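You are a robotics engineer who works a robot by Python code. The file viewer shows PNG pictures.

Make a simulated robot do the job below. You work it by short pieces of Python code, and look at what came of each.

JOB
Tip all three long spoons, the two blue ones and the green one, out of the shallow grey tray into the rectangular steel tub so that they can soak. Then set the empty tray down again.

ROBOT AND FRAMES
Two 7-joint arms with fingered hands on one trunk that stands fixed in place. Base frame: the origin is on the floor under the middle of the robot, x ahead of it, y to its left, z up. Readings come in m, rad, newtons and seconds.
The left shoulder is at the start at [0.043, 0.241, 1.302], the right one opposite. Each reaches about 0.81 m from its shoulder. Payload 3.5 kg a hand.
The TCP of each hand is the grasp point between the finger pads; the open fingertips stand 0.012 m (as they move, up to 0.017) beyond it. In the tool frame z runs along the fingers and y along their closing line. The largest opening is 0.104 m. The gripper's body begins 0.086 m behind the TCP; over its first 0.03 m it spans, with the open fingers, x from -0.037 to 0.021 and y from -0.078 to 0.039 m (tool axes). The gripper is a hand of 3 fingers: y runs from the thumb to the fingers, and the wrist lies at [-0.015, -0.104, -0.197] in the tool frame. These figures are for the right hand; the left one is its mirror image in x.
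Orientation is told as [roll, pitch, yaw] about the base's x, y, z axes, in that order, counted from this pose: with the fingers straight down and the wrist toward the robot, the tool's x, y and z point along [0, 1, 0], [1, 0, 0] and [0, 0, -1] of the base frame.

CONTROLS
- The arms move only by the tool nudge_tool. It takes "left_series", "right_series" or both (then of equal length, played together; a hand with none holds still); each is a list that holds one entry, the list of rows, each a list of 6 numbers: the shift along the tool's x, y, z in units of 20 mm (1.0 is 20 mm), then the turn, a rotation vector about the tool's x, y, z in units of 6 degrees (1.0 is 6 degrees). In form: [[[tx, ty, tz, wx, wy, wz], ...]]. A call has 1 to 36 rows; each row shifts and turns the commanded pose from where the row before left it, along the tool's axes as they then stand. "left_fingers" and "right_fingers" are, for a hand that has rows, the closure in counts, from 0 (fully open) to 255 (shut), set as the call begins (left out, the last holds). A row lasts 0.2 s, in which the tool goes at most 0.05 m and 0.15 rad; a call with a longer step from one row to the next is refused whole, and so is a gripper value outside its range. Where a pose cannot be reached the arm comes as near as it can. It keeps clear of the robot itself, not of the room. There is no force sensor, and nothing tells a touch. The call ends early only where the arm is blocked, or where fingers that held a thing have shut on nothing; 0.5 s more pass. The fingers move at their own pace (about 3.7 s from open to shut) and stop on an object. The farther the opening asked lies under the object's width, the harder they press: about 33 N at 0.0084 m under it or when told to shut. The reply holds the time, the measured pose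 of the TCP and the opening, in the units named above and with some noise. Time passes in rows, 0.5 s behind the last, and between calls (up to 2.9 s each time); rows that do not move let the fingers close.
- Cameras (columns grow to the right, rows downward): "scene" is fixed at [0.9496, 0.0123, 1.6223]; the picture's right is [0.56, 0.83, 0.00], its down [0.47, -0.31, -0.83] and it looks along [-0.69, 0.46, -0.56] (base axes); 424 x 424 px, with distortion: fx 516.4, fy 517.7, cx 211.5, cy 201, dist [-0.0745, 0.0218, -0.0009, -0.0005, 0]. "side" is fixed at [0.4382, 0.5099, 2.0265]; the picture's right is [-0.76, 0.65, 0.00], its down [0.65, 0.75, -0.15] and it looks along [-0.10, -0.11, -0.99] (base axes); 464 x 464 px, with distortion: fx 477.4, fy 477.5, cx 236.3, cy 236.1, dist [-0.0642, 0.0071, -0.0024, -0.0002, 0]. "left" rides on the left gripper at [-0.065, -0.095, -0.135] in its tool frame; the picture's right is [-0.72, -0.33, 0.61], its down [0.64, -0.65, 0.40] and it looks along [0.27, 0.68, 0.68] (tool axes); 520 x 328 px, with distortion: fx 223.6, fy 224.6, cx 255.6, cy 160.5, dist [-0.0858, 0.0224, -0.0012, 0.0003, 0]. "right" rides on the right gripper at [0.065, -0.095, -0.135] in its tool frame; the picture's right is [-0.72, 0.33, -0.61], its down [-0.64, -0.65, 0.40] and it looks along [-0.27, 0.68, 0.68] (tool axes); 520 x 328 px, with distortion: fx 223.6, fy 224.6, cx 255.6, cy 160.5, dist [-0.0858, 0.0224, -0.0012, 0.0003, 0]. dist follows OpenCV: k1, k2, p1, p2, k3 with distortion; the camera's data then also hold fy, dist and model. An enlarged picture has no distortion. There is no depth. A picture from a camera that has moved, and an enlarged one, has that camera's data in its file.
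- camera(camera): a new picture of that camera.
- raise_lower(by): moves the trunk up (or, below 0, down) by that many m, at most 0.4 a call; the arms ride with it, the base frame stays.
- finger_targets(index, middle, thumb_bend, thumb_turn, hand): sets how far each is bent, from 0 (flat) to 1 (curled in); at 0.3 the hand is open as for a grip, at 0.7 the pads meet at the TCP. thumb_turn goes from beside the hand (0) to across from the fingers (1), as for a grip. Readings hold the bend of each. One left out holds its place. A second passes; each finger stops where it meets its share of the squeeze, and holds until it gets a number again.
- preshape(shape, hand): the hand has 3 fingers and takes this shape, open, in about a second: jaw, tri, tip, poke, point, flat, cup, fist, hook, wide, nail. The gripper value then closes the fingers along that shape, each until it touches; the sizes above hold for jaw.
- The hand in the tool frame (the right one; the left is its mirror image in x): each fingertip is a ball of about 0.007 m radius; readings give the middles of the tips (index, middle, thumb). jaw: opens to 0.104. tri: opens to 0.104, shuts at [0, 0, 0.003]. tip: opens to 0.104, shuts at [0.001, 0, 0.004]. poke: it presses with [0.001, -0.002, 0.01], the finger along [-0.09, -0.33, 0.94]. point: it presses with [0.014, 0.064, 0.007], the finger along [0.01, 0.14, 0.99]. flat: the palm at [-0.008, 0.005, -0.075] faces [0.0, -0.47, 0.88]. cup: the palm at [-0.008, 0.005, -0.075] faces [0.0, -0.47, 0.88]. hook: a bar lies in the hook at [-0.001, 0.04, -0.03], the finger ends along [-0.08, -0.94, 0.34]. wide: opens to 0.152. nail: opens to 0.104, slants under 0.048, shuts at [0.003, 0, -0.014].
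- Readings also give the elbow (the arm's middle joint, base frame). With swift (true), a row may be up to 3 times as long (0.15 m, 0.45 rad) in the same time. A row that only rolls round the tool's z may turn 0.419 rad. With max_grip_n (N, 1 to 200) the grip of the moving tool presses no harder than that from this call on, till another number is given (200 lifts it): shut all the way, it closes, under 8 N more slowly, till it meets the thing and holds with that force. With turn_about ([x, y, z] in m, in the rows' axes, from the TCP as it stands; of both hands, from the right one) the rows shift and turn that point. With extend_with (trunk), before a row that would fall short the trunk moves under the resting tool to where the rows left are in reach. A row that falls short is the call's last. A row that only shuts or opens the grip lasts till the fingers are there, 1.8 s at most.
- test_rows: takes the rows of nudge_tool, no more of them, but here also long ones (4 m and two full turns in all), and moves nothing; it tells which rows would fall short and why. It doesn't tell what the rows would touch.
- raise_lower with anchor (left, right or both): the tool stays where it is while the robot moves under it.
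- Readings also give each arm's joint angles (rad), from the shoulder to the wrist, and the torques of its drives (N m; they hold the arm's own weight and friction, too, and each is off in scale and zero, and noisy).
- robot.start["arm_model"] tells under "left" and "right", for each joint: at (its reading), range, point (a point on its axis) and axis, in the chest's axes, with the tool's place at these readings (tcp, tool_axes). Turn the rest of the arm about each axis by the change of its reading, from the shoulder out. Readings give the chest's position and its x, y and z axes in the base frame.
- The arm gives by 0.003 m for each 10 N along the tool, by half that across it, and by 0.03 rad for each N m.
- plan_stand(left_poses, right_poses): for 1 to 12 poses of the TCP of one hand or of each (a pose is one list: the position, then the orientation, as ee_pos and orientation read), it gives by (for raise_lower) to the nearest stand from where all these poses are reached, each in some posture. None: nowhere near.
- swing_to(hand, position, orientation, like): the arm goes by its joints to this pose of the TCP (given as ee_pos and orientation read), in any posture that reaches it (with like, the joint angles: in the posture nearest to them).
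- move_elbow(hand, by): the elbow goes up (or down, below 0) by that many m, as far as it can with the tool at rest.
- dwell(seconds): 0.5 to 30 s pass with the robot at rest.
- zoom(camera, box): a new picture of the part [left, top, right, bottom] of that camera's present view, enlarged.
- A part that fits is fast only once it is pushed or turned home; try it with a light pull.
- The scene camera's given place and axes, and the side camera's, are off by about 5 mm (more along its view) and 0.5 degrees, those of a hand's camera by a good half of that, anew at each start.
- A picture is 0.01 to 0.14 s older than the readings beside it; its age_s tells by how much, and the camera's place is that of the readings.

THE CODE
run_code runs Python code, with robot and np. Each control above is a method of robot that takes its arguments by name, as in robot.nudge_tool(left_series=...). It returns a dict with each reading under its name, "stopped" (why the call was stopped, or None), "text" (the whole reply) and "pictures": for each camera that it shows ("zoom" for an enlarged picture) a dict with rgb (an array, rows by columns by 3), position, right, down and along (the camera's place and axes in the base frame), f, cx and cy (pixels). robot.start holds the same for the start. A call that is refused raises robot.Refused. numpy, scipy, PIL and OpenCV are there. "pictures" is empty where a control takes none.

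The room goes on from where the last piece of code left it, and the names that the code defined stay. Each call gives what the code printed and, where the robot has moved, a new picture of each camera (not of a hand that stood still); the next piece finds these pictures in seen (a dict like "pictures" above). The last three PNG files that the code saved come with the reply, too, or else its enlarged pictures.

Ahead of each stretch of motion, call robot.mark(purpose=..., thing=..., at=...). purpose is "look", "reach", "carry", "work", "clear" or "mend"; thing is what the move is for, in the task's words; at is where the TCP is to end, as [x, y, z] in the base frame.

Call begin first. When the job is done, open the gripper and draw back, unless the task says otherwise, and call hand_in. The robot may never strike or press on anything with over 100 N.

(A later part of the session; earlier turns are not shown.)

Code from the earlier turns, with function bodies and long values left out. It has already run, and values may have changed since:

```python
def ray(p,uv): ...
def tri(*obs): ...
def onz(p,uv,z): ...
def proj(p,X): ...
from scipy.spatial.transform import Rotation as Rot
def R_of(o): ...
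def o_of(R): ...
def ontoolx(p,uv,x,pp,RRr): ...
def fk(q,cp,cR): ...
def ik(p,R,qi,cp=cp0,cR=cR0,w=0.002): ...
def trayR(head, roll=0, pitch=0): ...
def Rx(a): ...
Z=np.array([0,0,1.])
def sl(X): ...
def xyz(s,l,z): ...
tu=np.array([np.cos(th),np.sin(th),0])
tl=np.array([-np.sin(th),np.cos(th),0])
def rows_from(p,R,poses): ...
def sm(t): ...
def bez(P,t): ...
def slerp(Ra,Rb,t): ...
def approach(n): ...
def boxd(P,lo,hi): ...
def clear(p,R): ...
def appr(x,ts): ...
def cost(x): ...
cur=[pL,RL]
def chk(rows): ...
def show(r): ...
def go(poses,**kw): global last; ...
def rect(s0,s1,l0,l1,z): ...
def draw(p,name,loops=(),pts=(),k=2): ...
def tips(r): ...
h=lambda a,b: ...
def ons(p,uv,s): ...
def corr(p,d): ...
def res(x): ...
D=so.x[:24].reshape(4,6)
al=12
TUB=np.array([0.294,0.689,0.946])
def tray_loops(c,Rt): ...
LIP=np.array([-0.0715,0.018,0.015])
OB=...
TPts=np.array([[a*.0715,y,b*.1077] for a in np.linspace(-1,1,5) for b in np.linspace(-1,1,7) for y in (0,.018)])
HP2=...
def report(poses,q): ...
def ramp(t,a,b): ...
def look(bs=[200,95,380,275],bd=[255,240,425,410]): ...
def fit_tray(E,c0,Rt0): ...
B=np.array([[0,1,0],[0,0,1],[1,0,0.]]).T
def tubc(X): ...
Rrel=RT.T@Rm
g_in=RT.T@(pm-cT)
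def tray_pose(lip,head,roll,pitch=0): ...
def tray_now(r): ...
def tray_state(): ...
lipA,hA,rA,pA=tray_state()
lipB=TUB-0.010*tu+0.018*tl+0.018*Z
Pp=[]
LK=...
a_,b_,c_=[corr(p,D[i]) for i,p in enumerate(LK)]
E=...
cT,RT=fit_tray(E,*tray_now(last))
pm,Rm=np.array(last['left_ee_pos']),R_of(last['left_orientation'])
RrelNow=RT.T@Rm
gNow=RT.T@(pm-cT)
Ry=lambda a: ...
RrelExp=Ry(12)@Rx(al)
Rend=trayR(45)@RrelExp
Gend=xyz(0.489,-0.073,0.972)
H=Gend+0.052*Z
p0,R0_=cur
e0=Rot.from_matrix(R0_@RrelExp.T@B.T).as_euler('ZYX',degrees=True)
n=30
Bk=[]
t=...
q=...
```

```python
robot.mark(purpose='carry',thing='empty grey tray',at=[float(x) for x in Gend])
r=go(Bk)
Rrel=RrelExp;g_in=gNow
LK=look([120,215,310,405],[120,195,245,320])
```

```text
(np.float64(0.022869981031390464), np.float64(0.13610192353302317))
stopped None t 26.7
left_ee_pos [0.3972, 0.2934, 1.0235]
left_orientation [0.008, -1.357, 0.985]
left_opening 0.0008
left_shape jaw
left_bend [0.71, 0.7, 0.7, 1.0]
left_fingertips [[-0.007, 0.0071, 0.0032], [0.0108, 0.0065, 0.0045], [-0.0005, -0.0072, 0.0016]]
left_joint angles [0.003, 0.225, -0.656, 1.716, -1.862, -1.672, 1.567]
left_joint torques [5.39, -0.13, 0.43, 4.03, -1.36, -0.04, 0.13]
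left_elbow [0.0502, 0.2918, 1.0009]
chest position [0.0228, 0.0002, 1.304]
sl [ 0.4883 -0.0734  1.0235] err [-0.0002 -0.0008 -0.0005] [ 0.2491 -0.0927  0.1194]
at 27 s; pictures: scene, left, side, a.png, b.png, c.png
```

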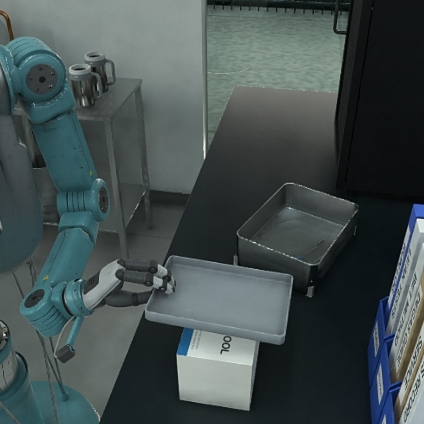

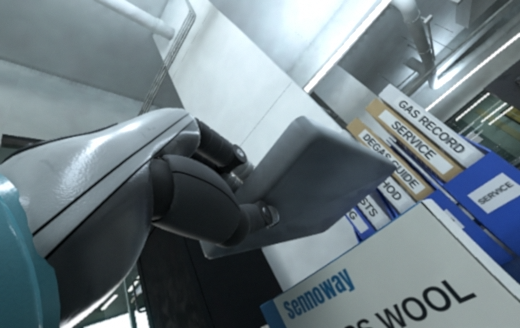

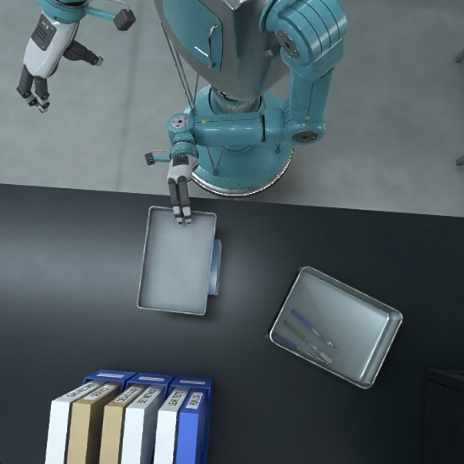

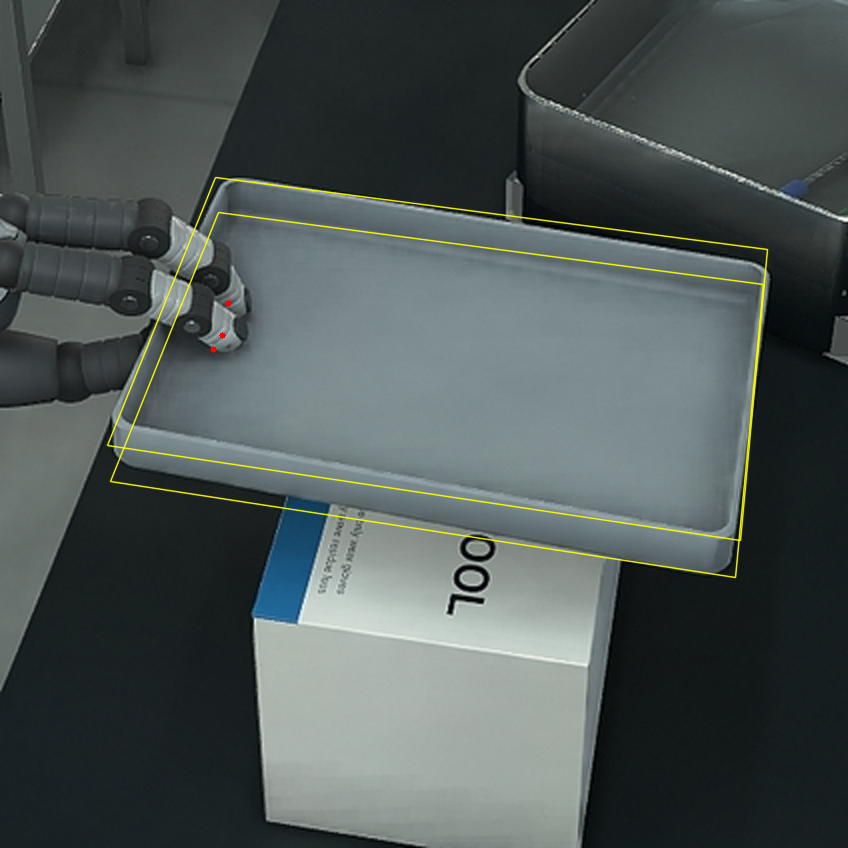

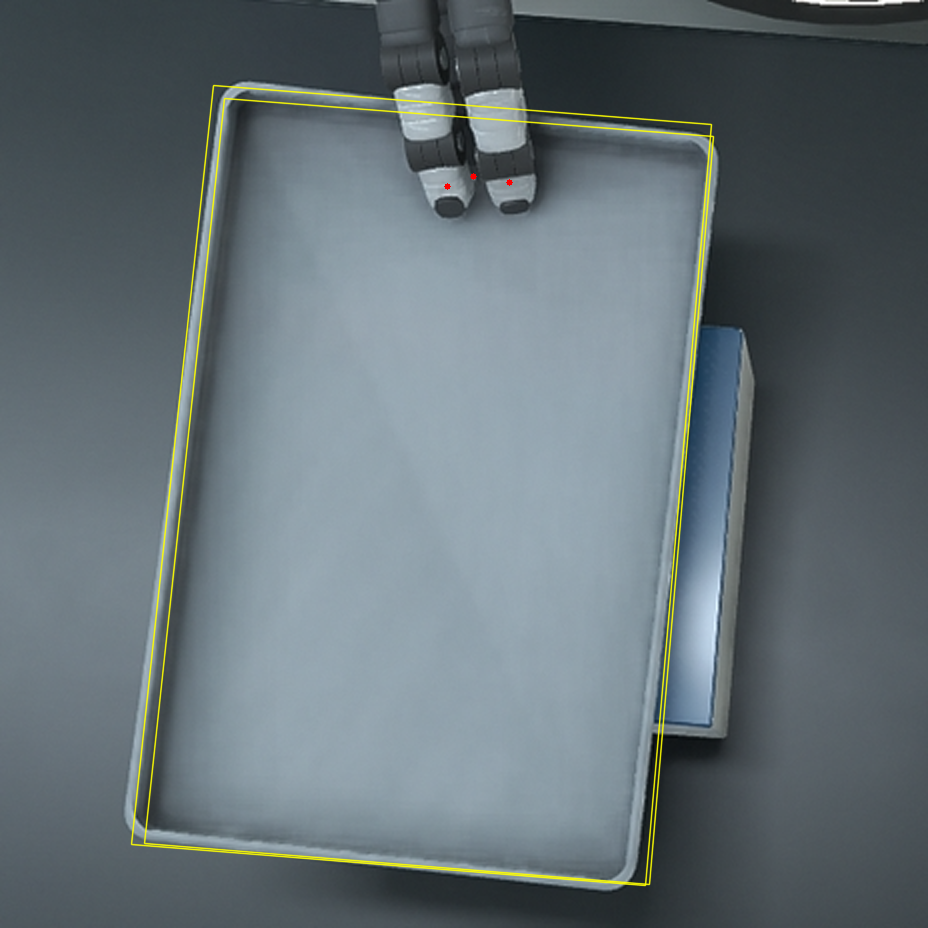

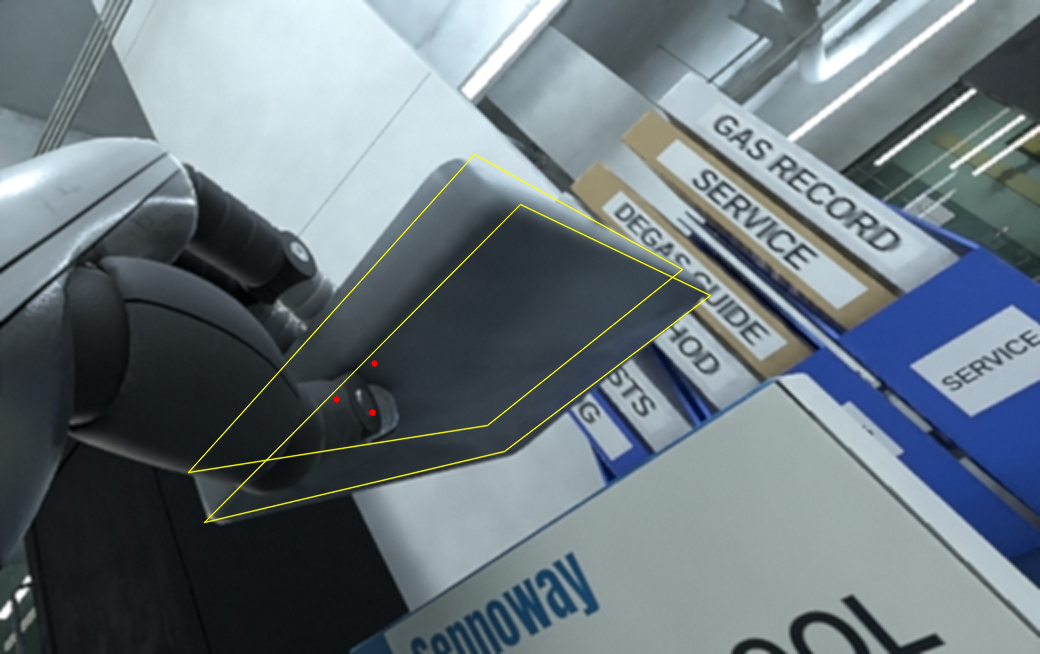

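```python
a_,b_,c_=[corr(p,D[i]) for i,p in enumerate(LK)]
E=[(a_,'Nt',(209,203)),(a_,'Nt',(120,397)),(a_,'Lt',(260,181)),(a_,'Lt',(740,259)),(a_,'Ft',(767,290)),(a_,'Ft',(738,515)),(a_,'Rb',(150,470)),(a_,'Rb',(690,571)),
(b_,'Nt',(270,84)),(b_,'Nt',(680,132)),(b_,'Rt',(217,125)),(b_,'Rt',(127,795)),(b_,'Ft',(170,843)),(b_,'Ft',(590,889)),(b_,'Lb',(717,185)),(b_,'Lb',(640,850)),
(c_,'Nt',(425,181)),(c_,'Nt',(290,350)),(c_,'Fb',(690,311)),(c_,'Fb',(530,438)),(c_,'Lb',(470,461)),(c_,'Lb',(245,519)),(c_,'Rt',(500,168)),(c_,'Rt',(650,251))]
cT,RT=fit_tray(E,*tray_now(last))
pm,Rm=np.array(last['left_ee_pos']),R_of(last['left_orientation'])
g_in=RT.T@(pm-cT);Rrel=RT.T@Rm
Rt=trayR(45);Gend=xyz(0.580,-0.073,0.9695)+Rt@g_in;Rend=Rt@Rrel
print(g_in,sl(Gend),Rot.from_matrix(cur[1].T@Rend).as_rotvec(degrees=True))
n=9
p0,R0_=cur
Dn=[(bez([p0,Gend+0.02*Z,Gend],sm(t)),slerp(R0_,Rend,ramp(t,0,.7))) for t in np.arange(1,n+1)/n]
t=robot.test_rows(left_series=[rows_from(*cur,Dn+[(Gend+xyz(-.05,0,.012),Rend)])])['text'];print(t)
if 'every row' in t and abs(Gend[2]-0.9715)<0.003:
    robot.mark(purpose='carry',thing='empty grey tray',at=[float(x) for x in Gend])
    r=go(Dn)
    LK=look([120,234,310,424],[120,195,245,320])
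```

```text
res [ 0.0003 -0.0003 -0.0006 -0.0006  0.0007  0.0004  0.001   0.0008 -0.0001 -0.0009  0.0004 -0.0002  0.0001 -0.0004  0.0001 -0.0005 -0.0002 -0.0003  0.0015
 -0.0007  0.0013 -0.001   0.0016 -0.0014] rot [ 1.0328 -1.5045 -2.1291]
[ 0.0007  0.0001 -0.0918] [ 0.4882 -0.0723  0.9696] [-1.4529  1.86    1.5142]
every row is in reach
left fingertips at the last pose, as now bent (base frame): [[0.369, 0.259, 0.987], [0.354, 0.269, 0.987], [0.362, 0.259, 0.974]]
(np.float64(0.009327779006758019), np.float64(0.01141127819851299))
stopped None t 28.8
left_ee_pos [0.3971, 0.2932, 0.9712]
left_orientation [0.158, -1.388, 0.862]
left_opening 0.0008
left_shape jaw
left_bend [0.71, 0.7, 0.7, 1.0]
left_fingertips [[-0.007, 0.0071, 0.0032], [0.0108, 0.0065, 0.0045], [-0.0007, -0.006, 0.0024]]
left_joint angles [0.04, 0.173, -0.663, 1.438, -1.883, -1.749, 1.737]
left_joint torques [3.87, -0.76, 0.75, 2.79, -0.19, -0.04, 0.12]
left_elbow [0.0581, 0.2769, 1.0029]
chest position [0.0223, -0.0002, 1.3041]
sl [ 0.4881 -0.0735  0.9712] err [ 0.0007 -0.0009  0.0016] [-0.1835 -0.2692 -0.1633]
at 29 s; pictures: scene, left, side, a.png, b.png, c.png
```

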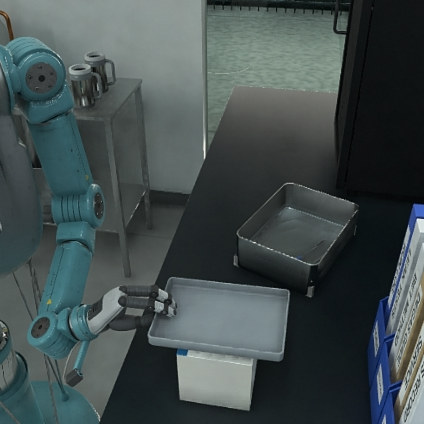

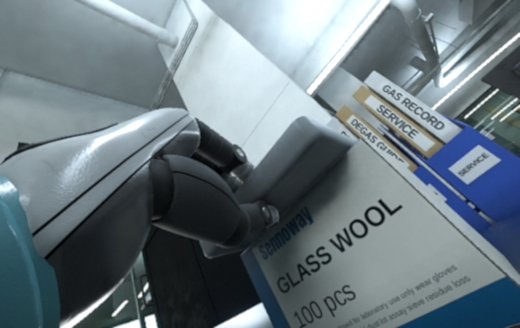

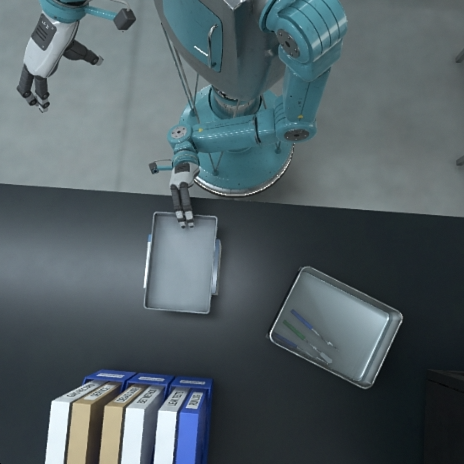

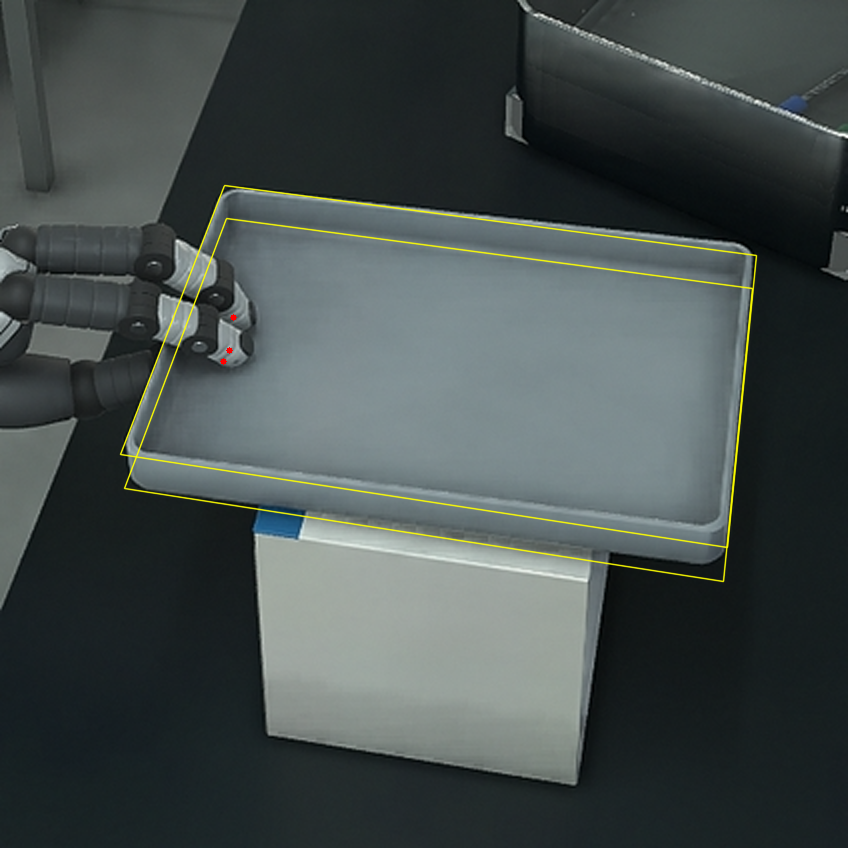

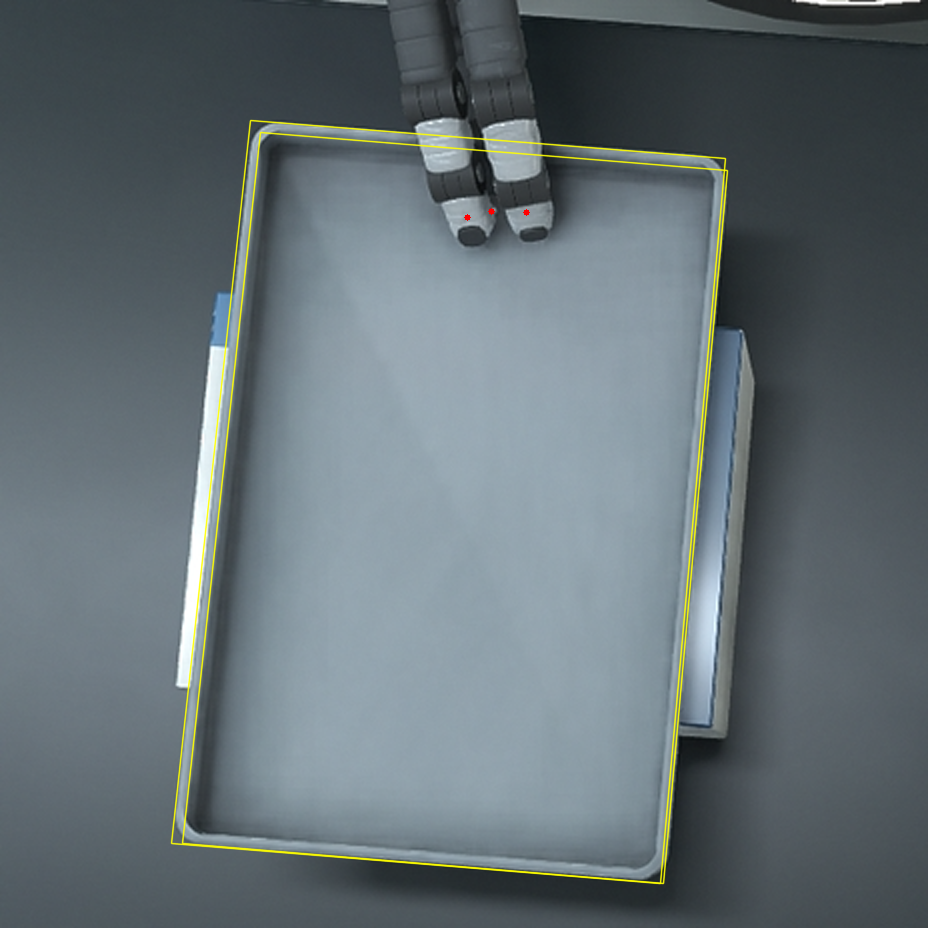

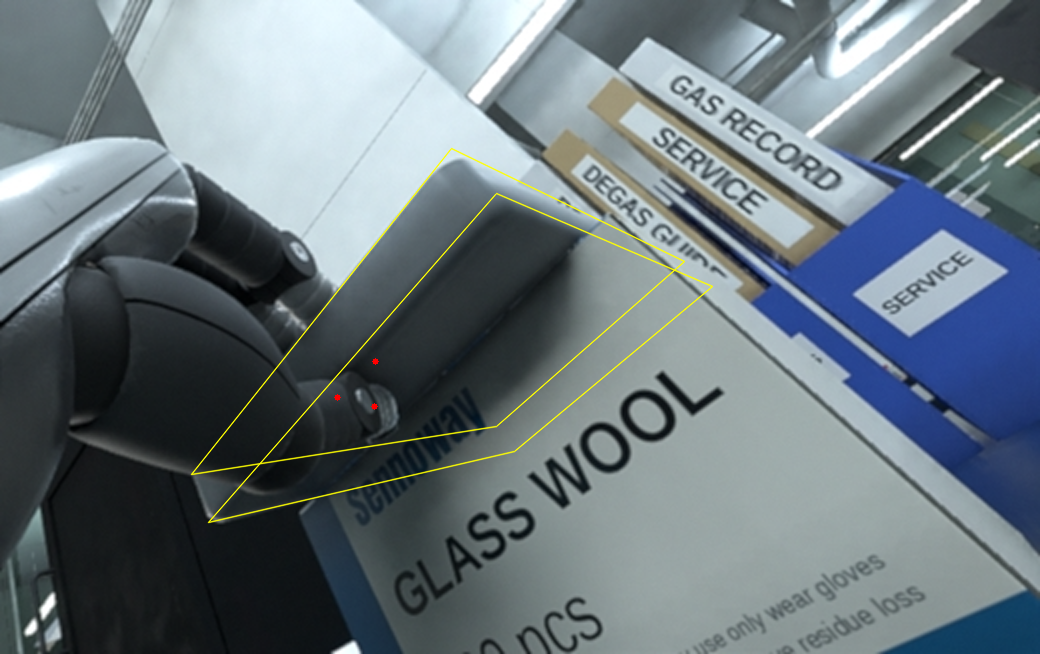

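```python
End=Gend+xyz(-0.088,0,0.055)
n=9
Rr=[(bez([Gend,Gend+xyz(-.06,0,.012),End],sm(t)),Rend) for t in np.arange(1,n+1)/n]
t=robot.test_rows(left_series=[rows_from(*cur,Rr)])['text'];print(t)
if 'every row' in t:
    robot.mark(purpose='clear',thing='empty grey tray',at=[float(x) for x in End])
    r=go([(Gend,Rend)],left_fingers=0)
    if r['left_opening']>0.042:
        r=go(Rr)
    robot.zoom(camera='scene',box=[135,255,305,424])
    robot.zoom(camera='side',box=[260,250,415,405])
    robot.zoom(camera='scene',box=[220,160,370,310])
```

```text
every row is in reach
left fingertips at the last pose, as now bent (base frame): [[0.342, 0.232, 1.03], [0.327, 0.242, 1.03], [0.335, 0.232, 1.018]]
(np.float64(0.0), np.float64(3.457690398481607e-17))
stopped None t 31.0
left_ee_pos [0.3976, 0.2937, 0.9683]
left_orientation [0.163, -1.387, 0.86]
left_opening 0.0981
left_shape jaw
left_bend [0.3, 0.3, 0.34, 0.98]
left_fingertips [[-0.0061, 0.0593, 0.0031], [0.0111, 0.0585, 0.0045], [0.0, -0.0594, 0.0008]]
left_joint angles [0.04, 0.173, -0.661, 1.436, -1.881, -1.751, 1.738]
left_joint torques [4.61, -0.3, 0.57, 3.61, -0.83, -0.13, 0.08]
left_elbow [0.0581, 0.2769, 1.0029]
chest position [0.0227, 0.0001, 1.3041]
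sl [ 0.4888 -0.0735  0.9683] err [ 0.0012 -0.0004 -0.0013] [-0.1301 -0.0954 -0.1337]
(np.float64(0.01722445663479746), np.float64(0.0))
stopped None t 33.1
left_ee_pos [0.3332, 0.2334, 1.0247]
left_orientation [0.163, -1.382, 0.861]
left_opening 0.0981
left_shape jaw
left_bend [0.3, 0.3, 0.34, 0.98]
left_fingertips [[-0.0062, 0.0581, 0.0028], [0.0111, 0.0585, 0.0045], [0.0, -0.0595, 0.0018]]
left_joint angles [-0.101, 0.122, -0.78, 1.724, -2.061, -1.792, 1.48]
left_joint torques [2.34, -2.33, -0.41, 3.55, -0.92, 0.14, 0.06]
left_elbow [0.0142, 0.2533, 1.0023]
chest position [0.0227, 0.0001, 1.3041]
sl [ 0.4006 -0.0706  1.0247] err [-0.001   0.0015  0.0001] [ 0.1543 -0.0394 -0.0975]
at 33 s; pictures: scene, left, side, 077_zoom.png, 078_zoom.png, 079_zoom.png
```

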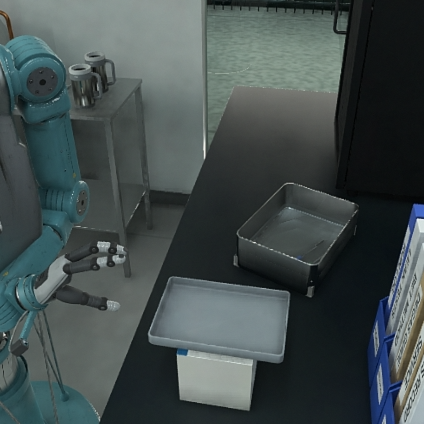

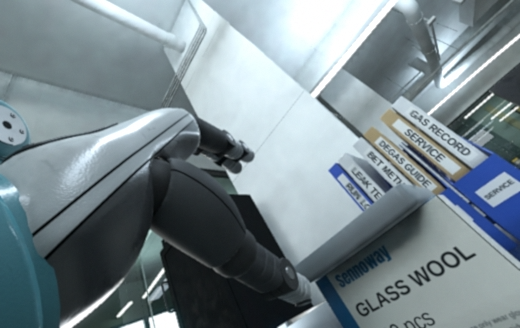

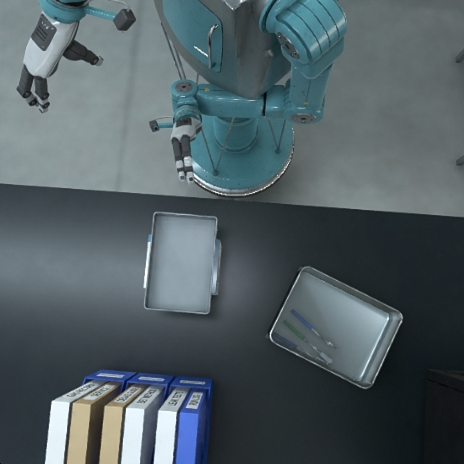

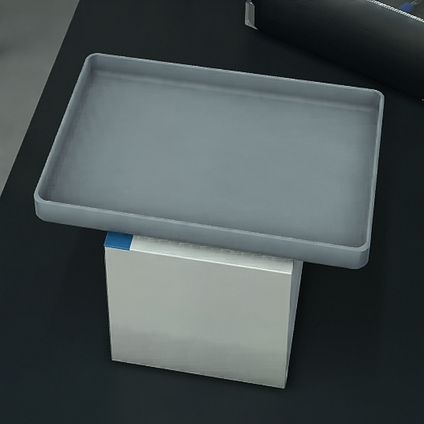

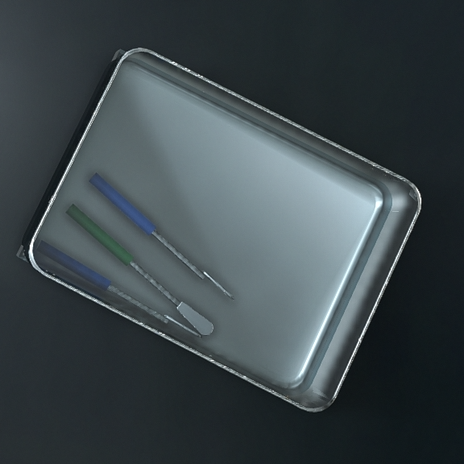

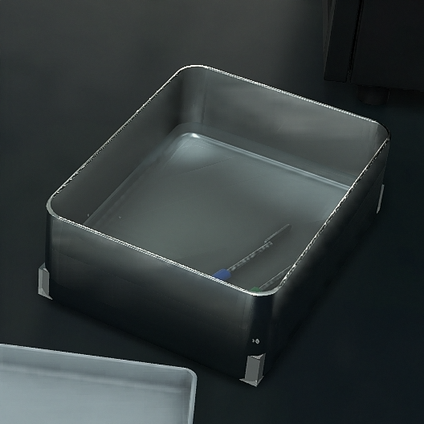

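Request:
hand_in()

```text
Handed in.
```

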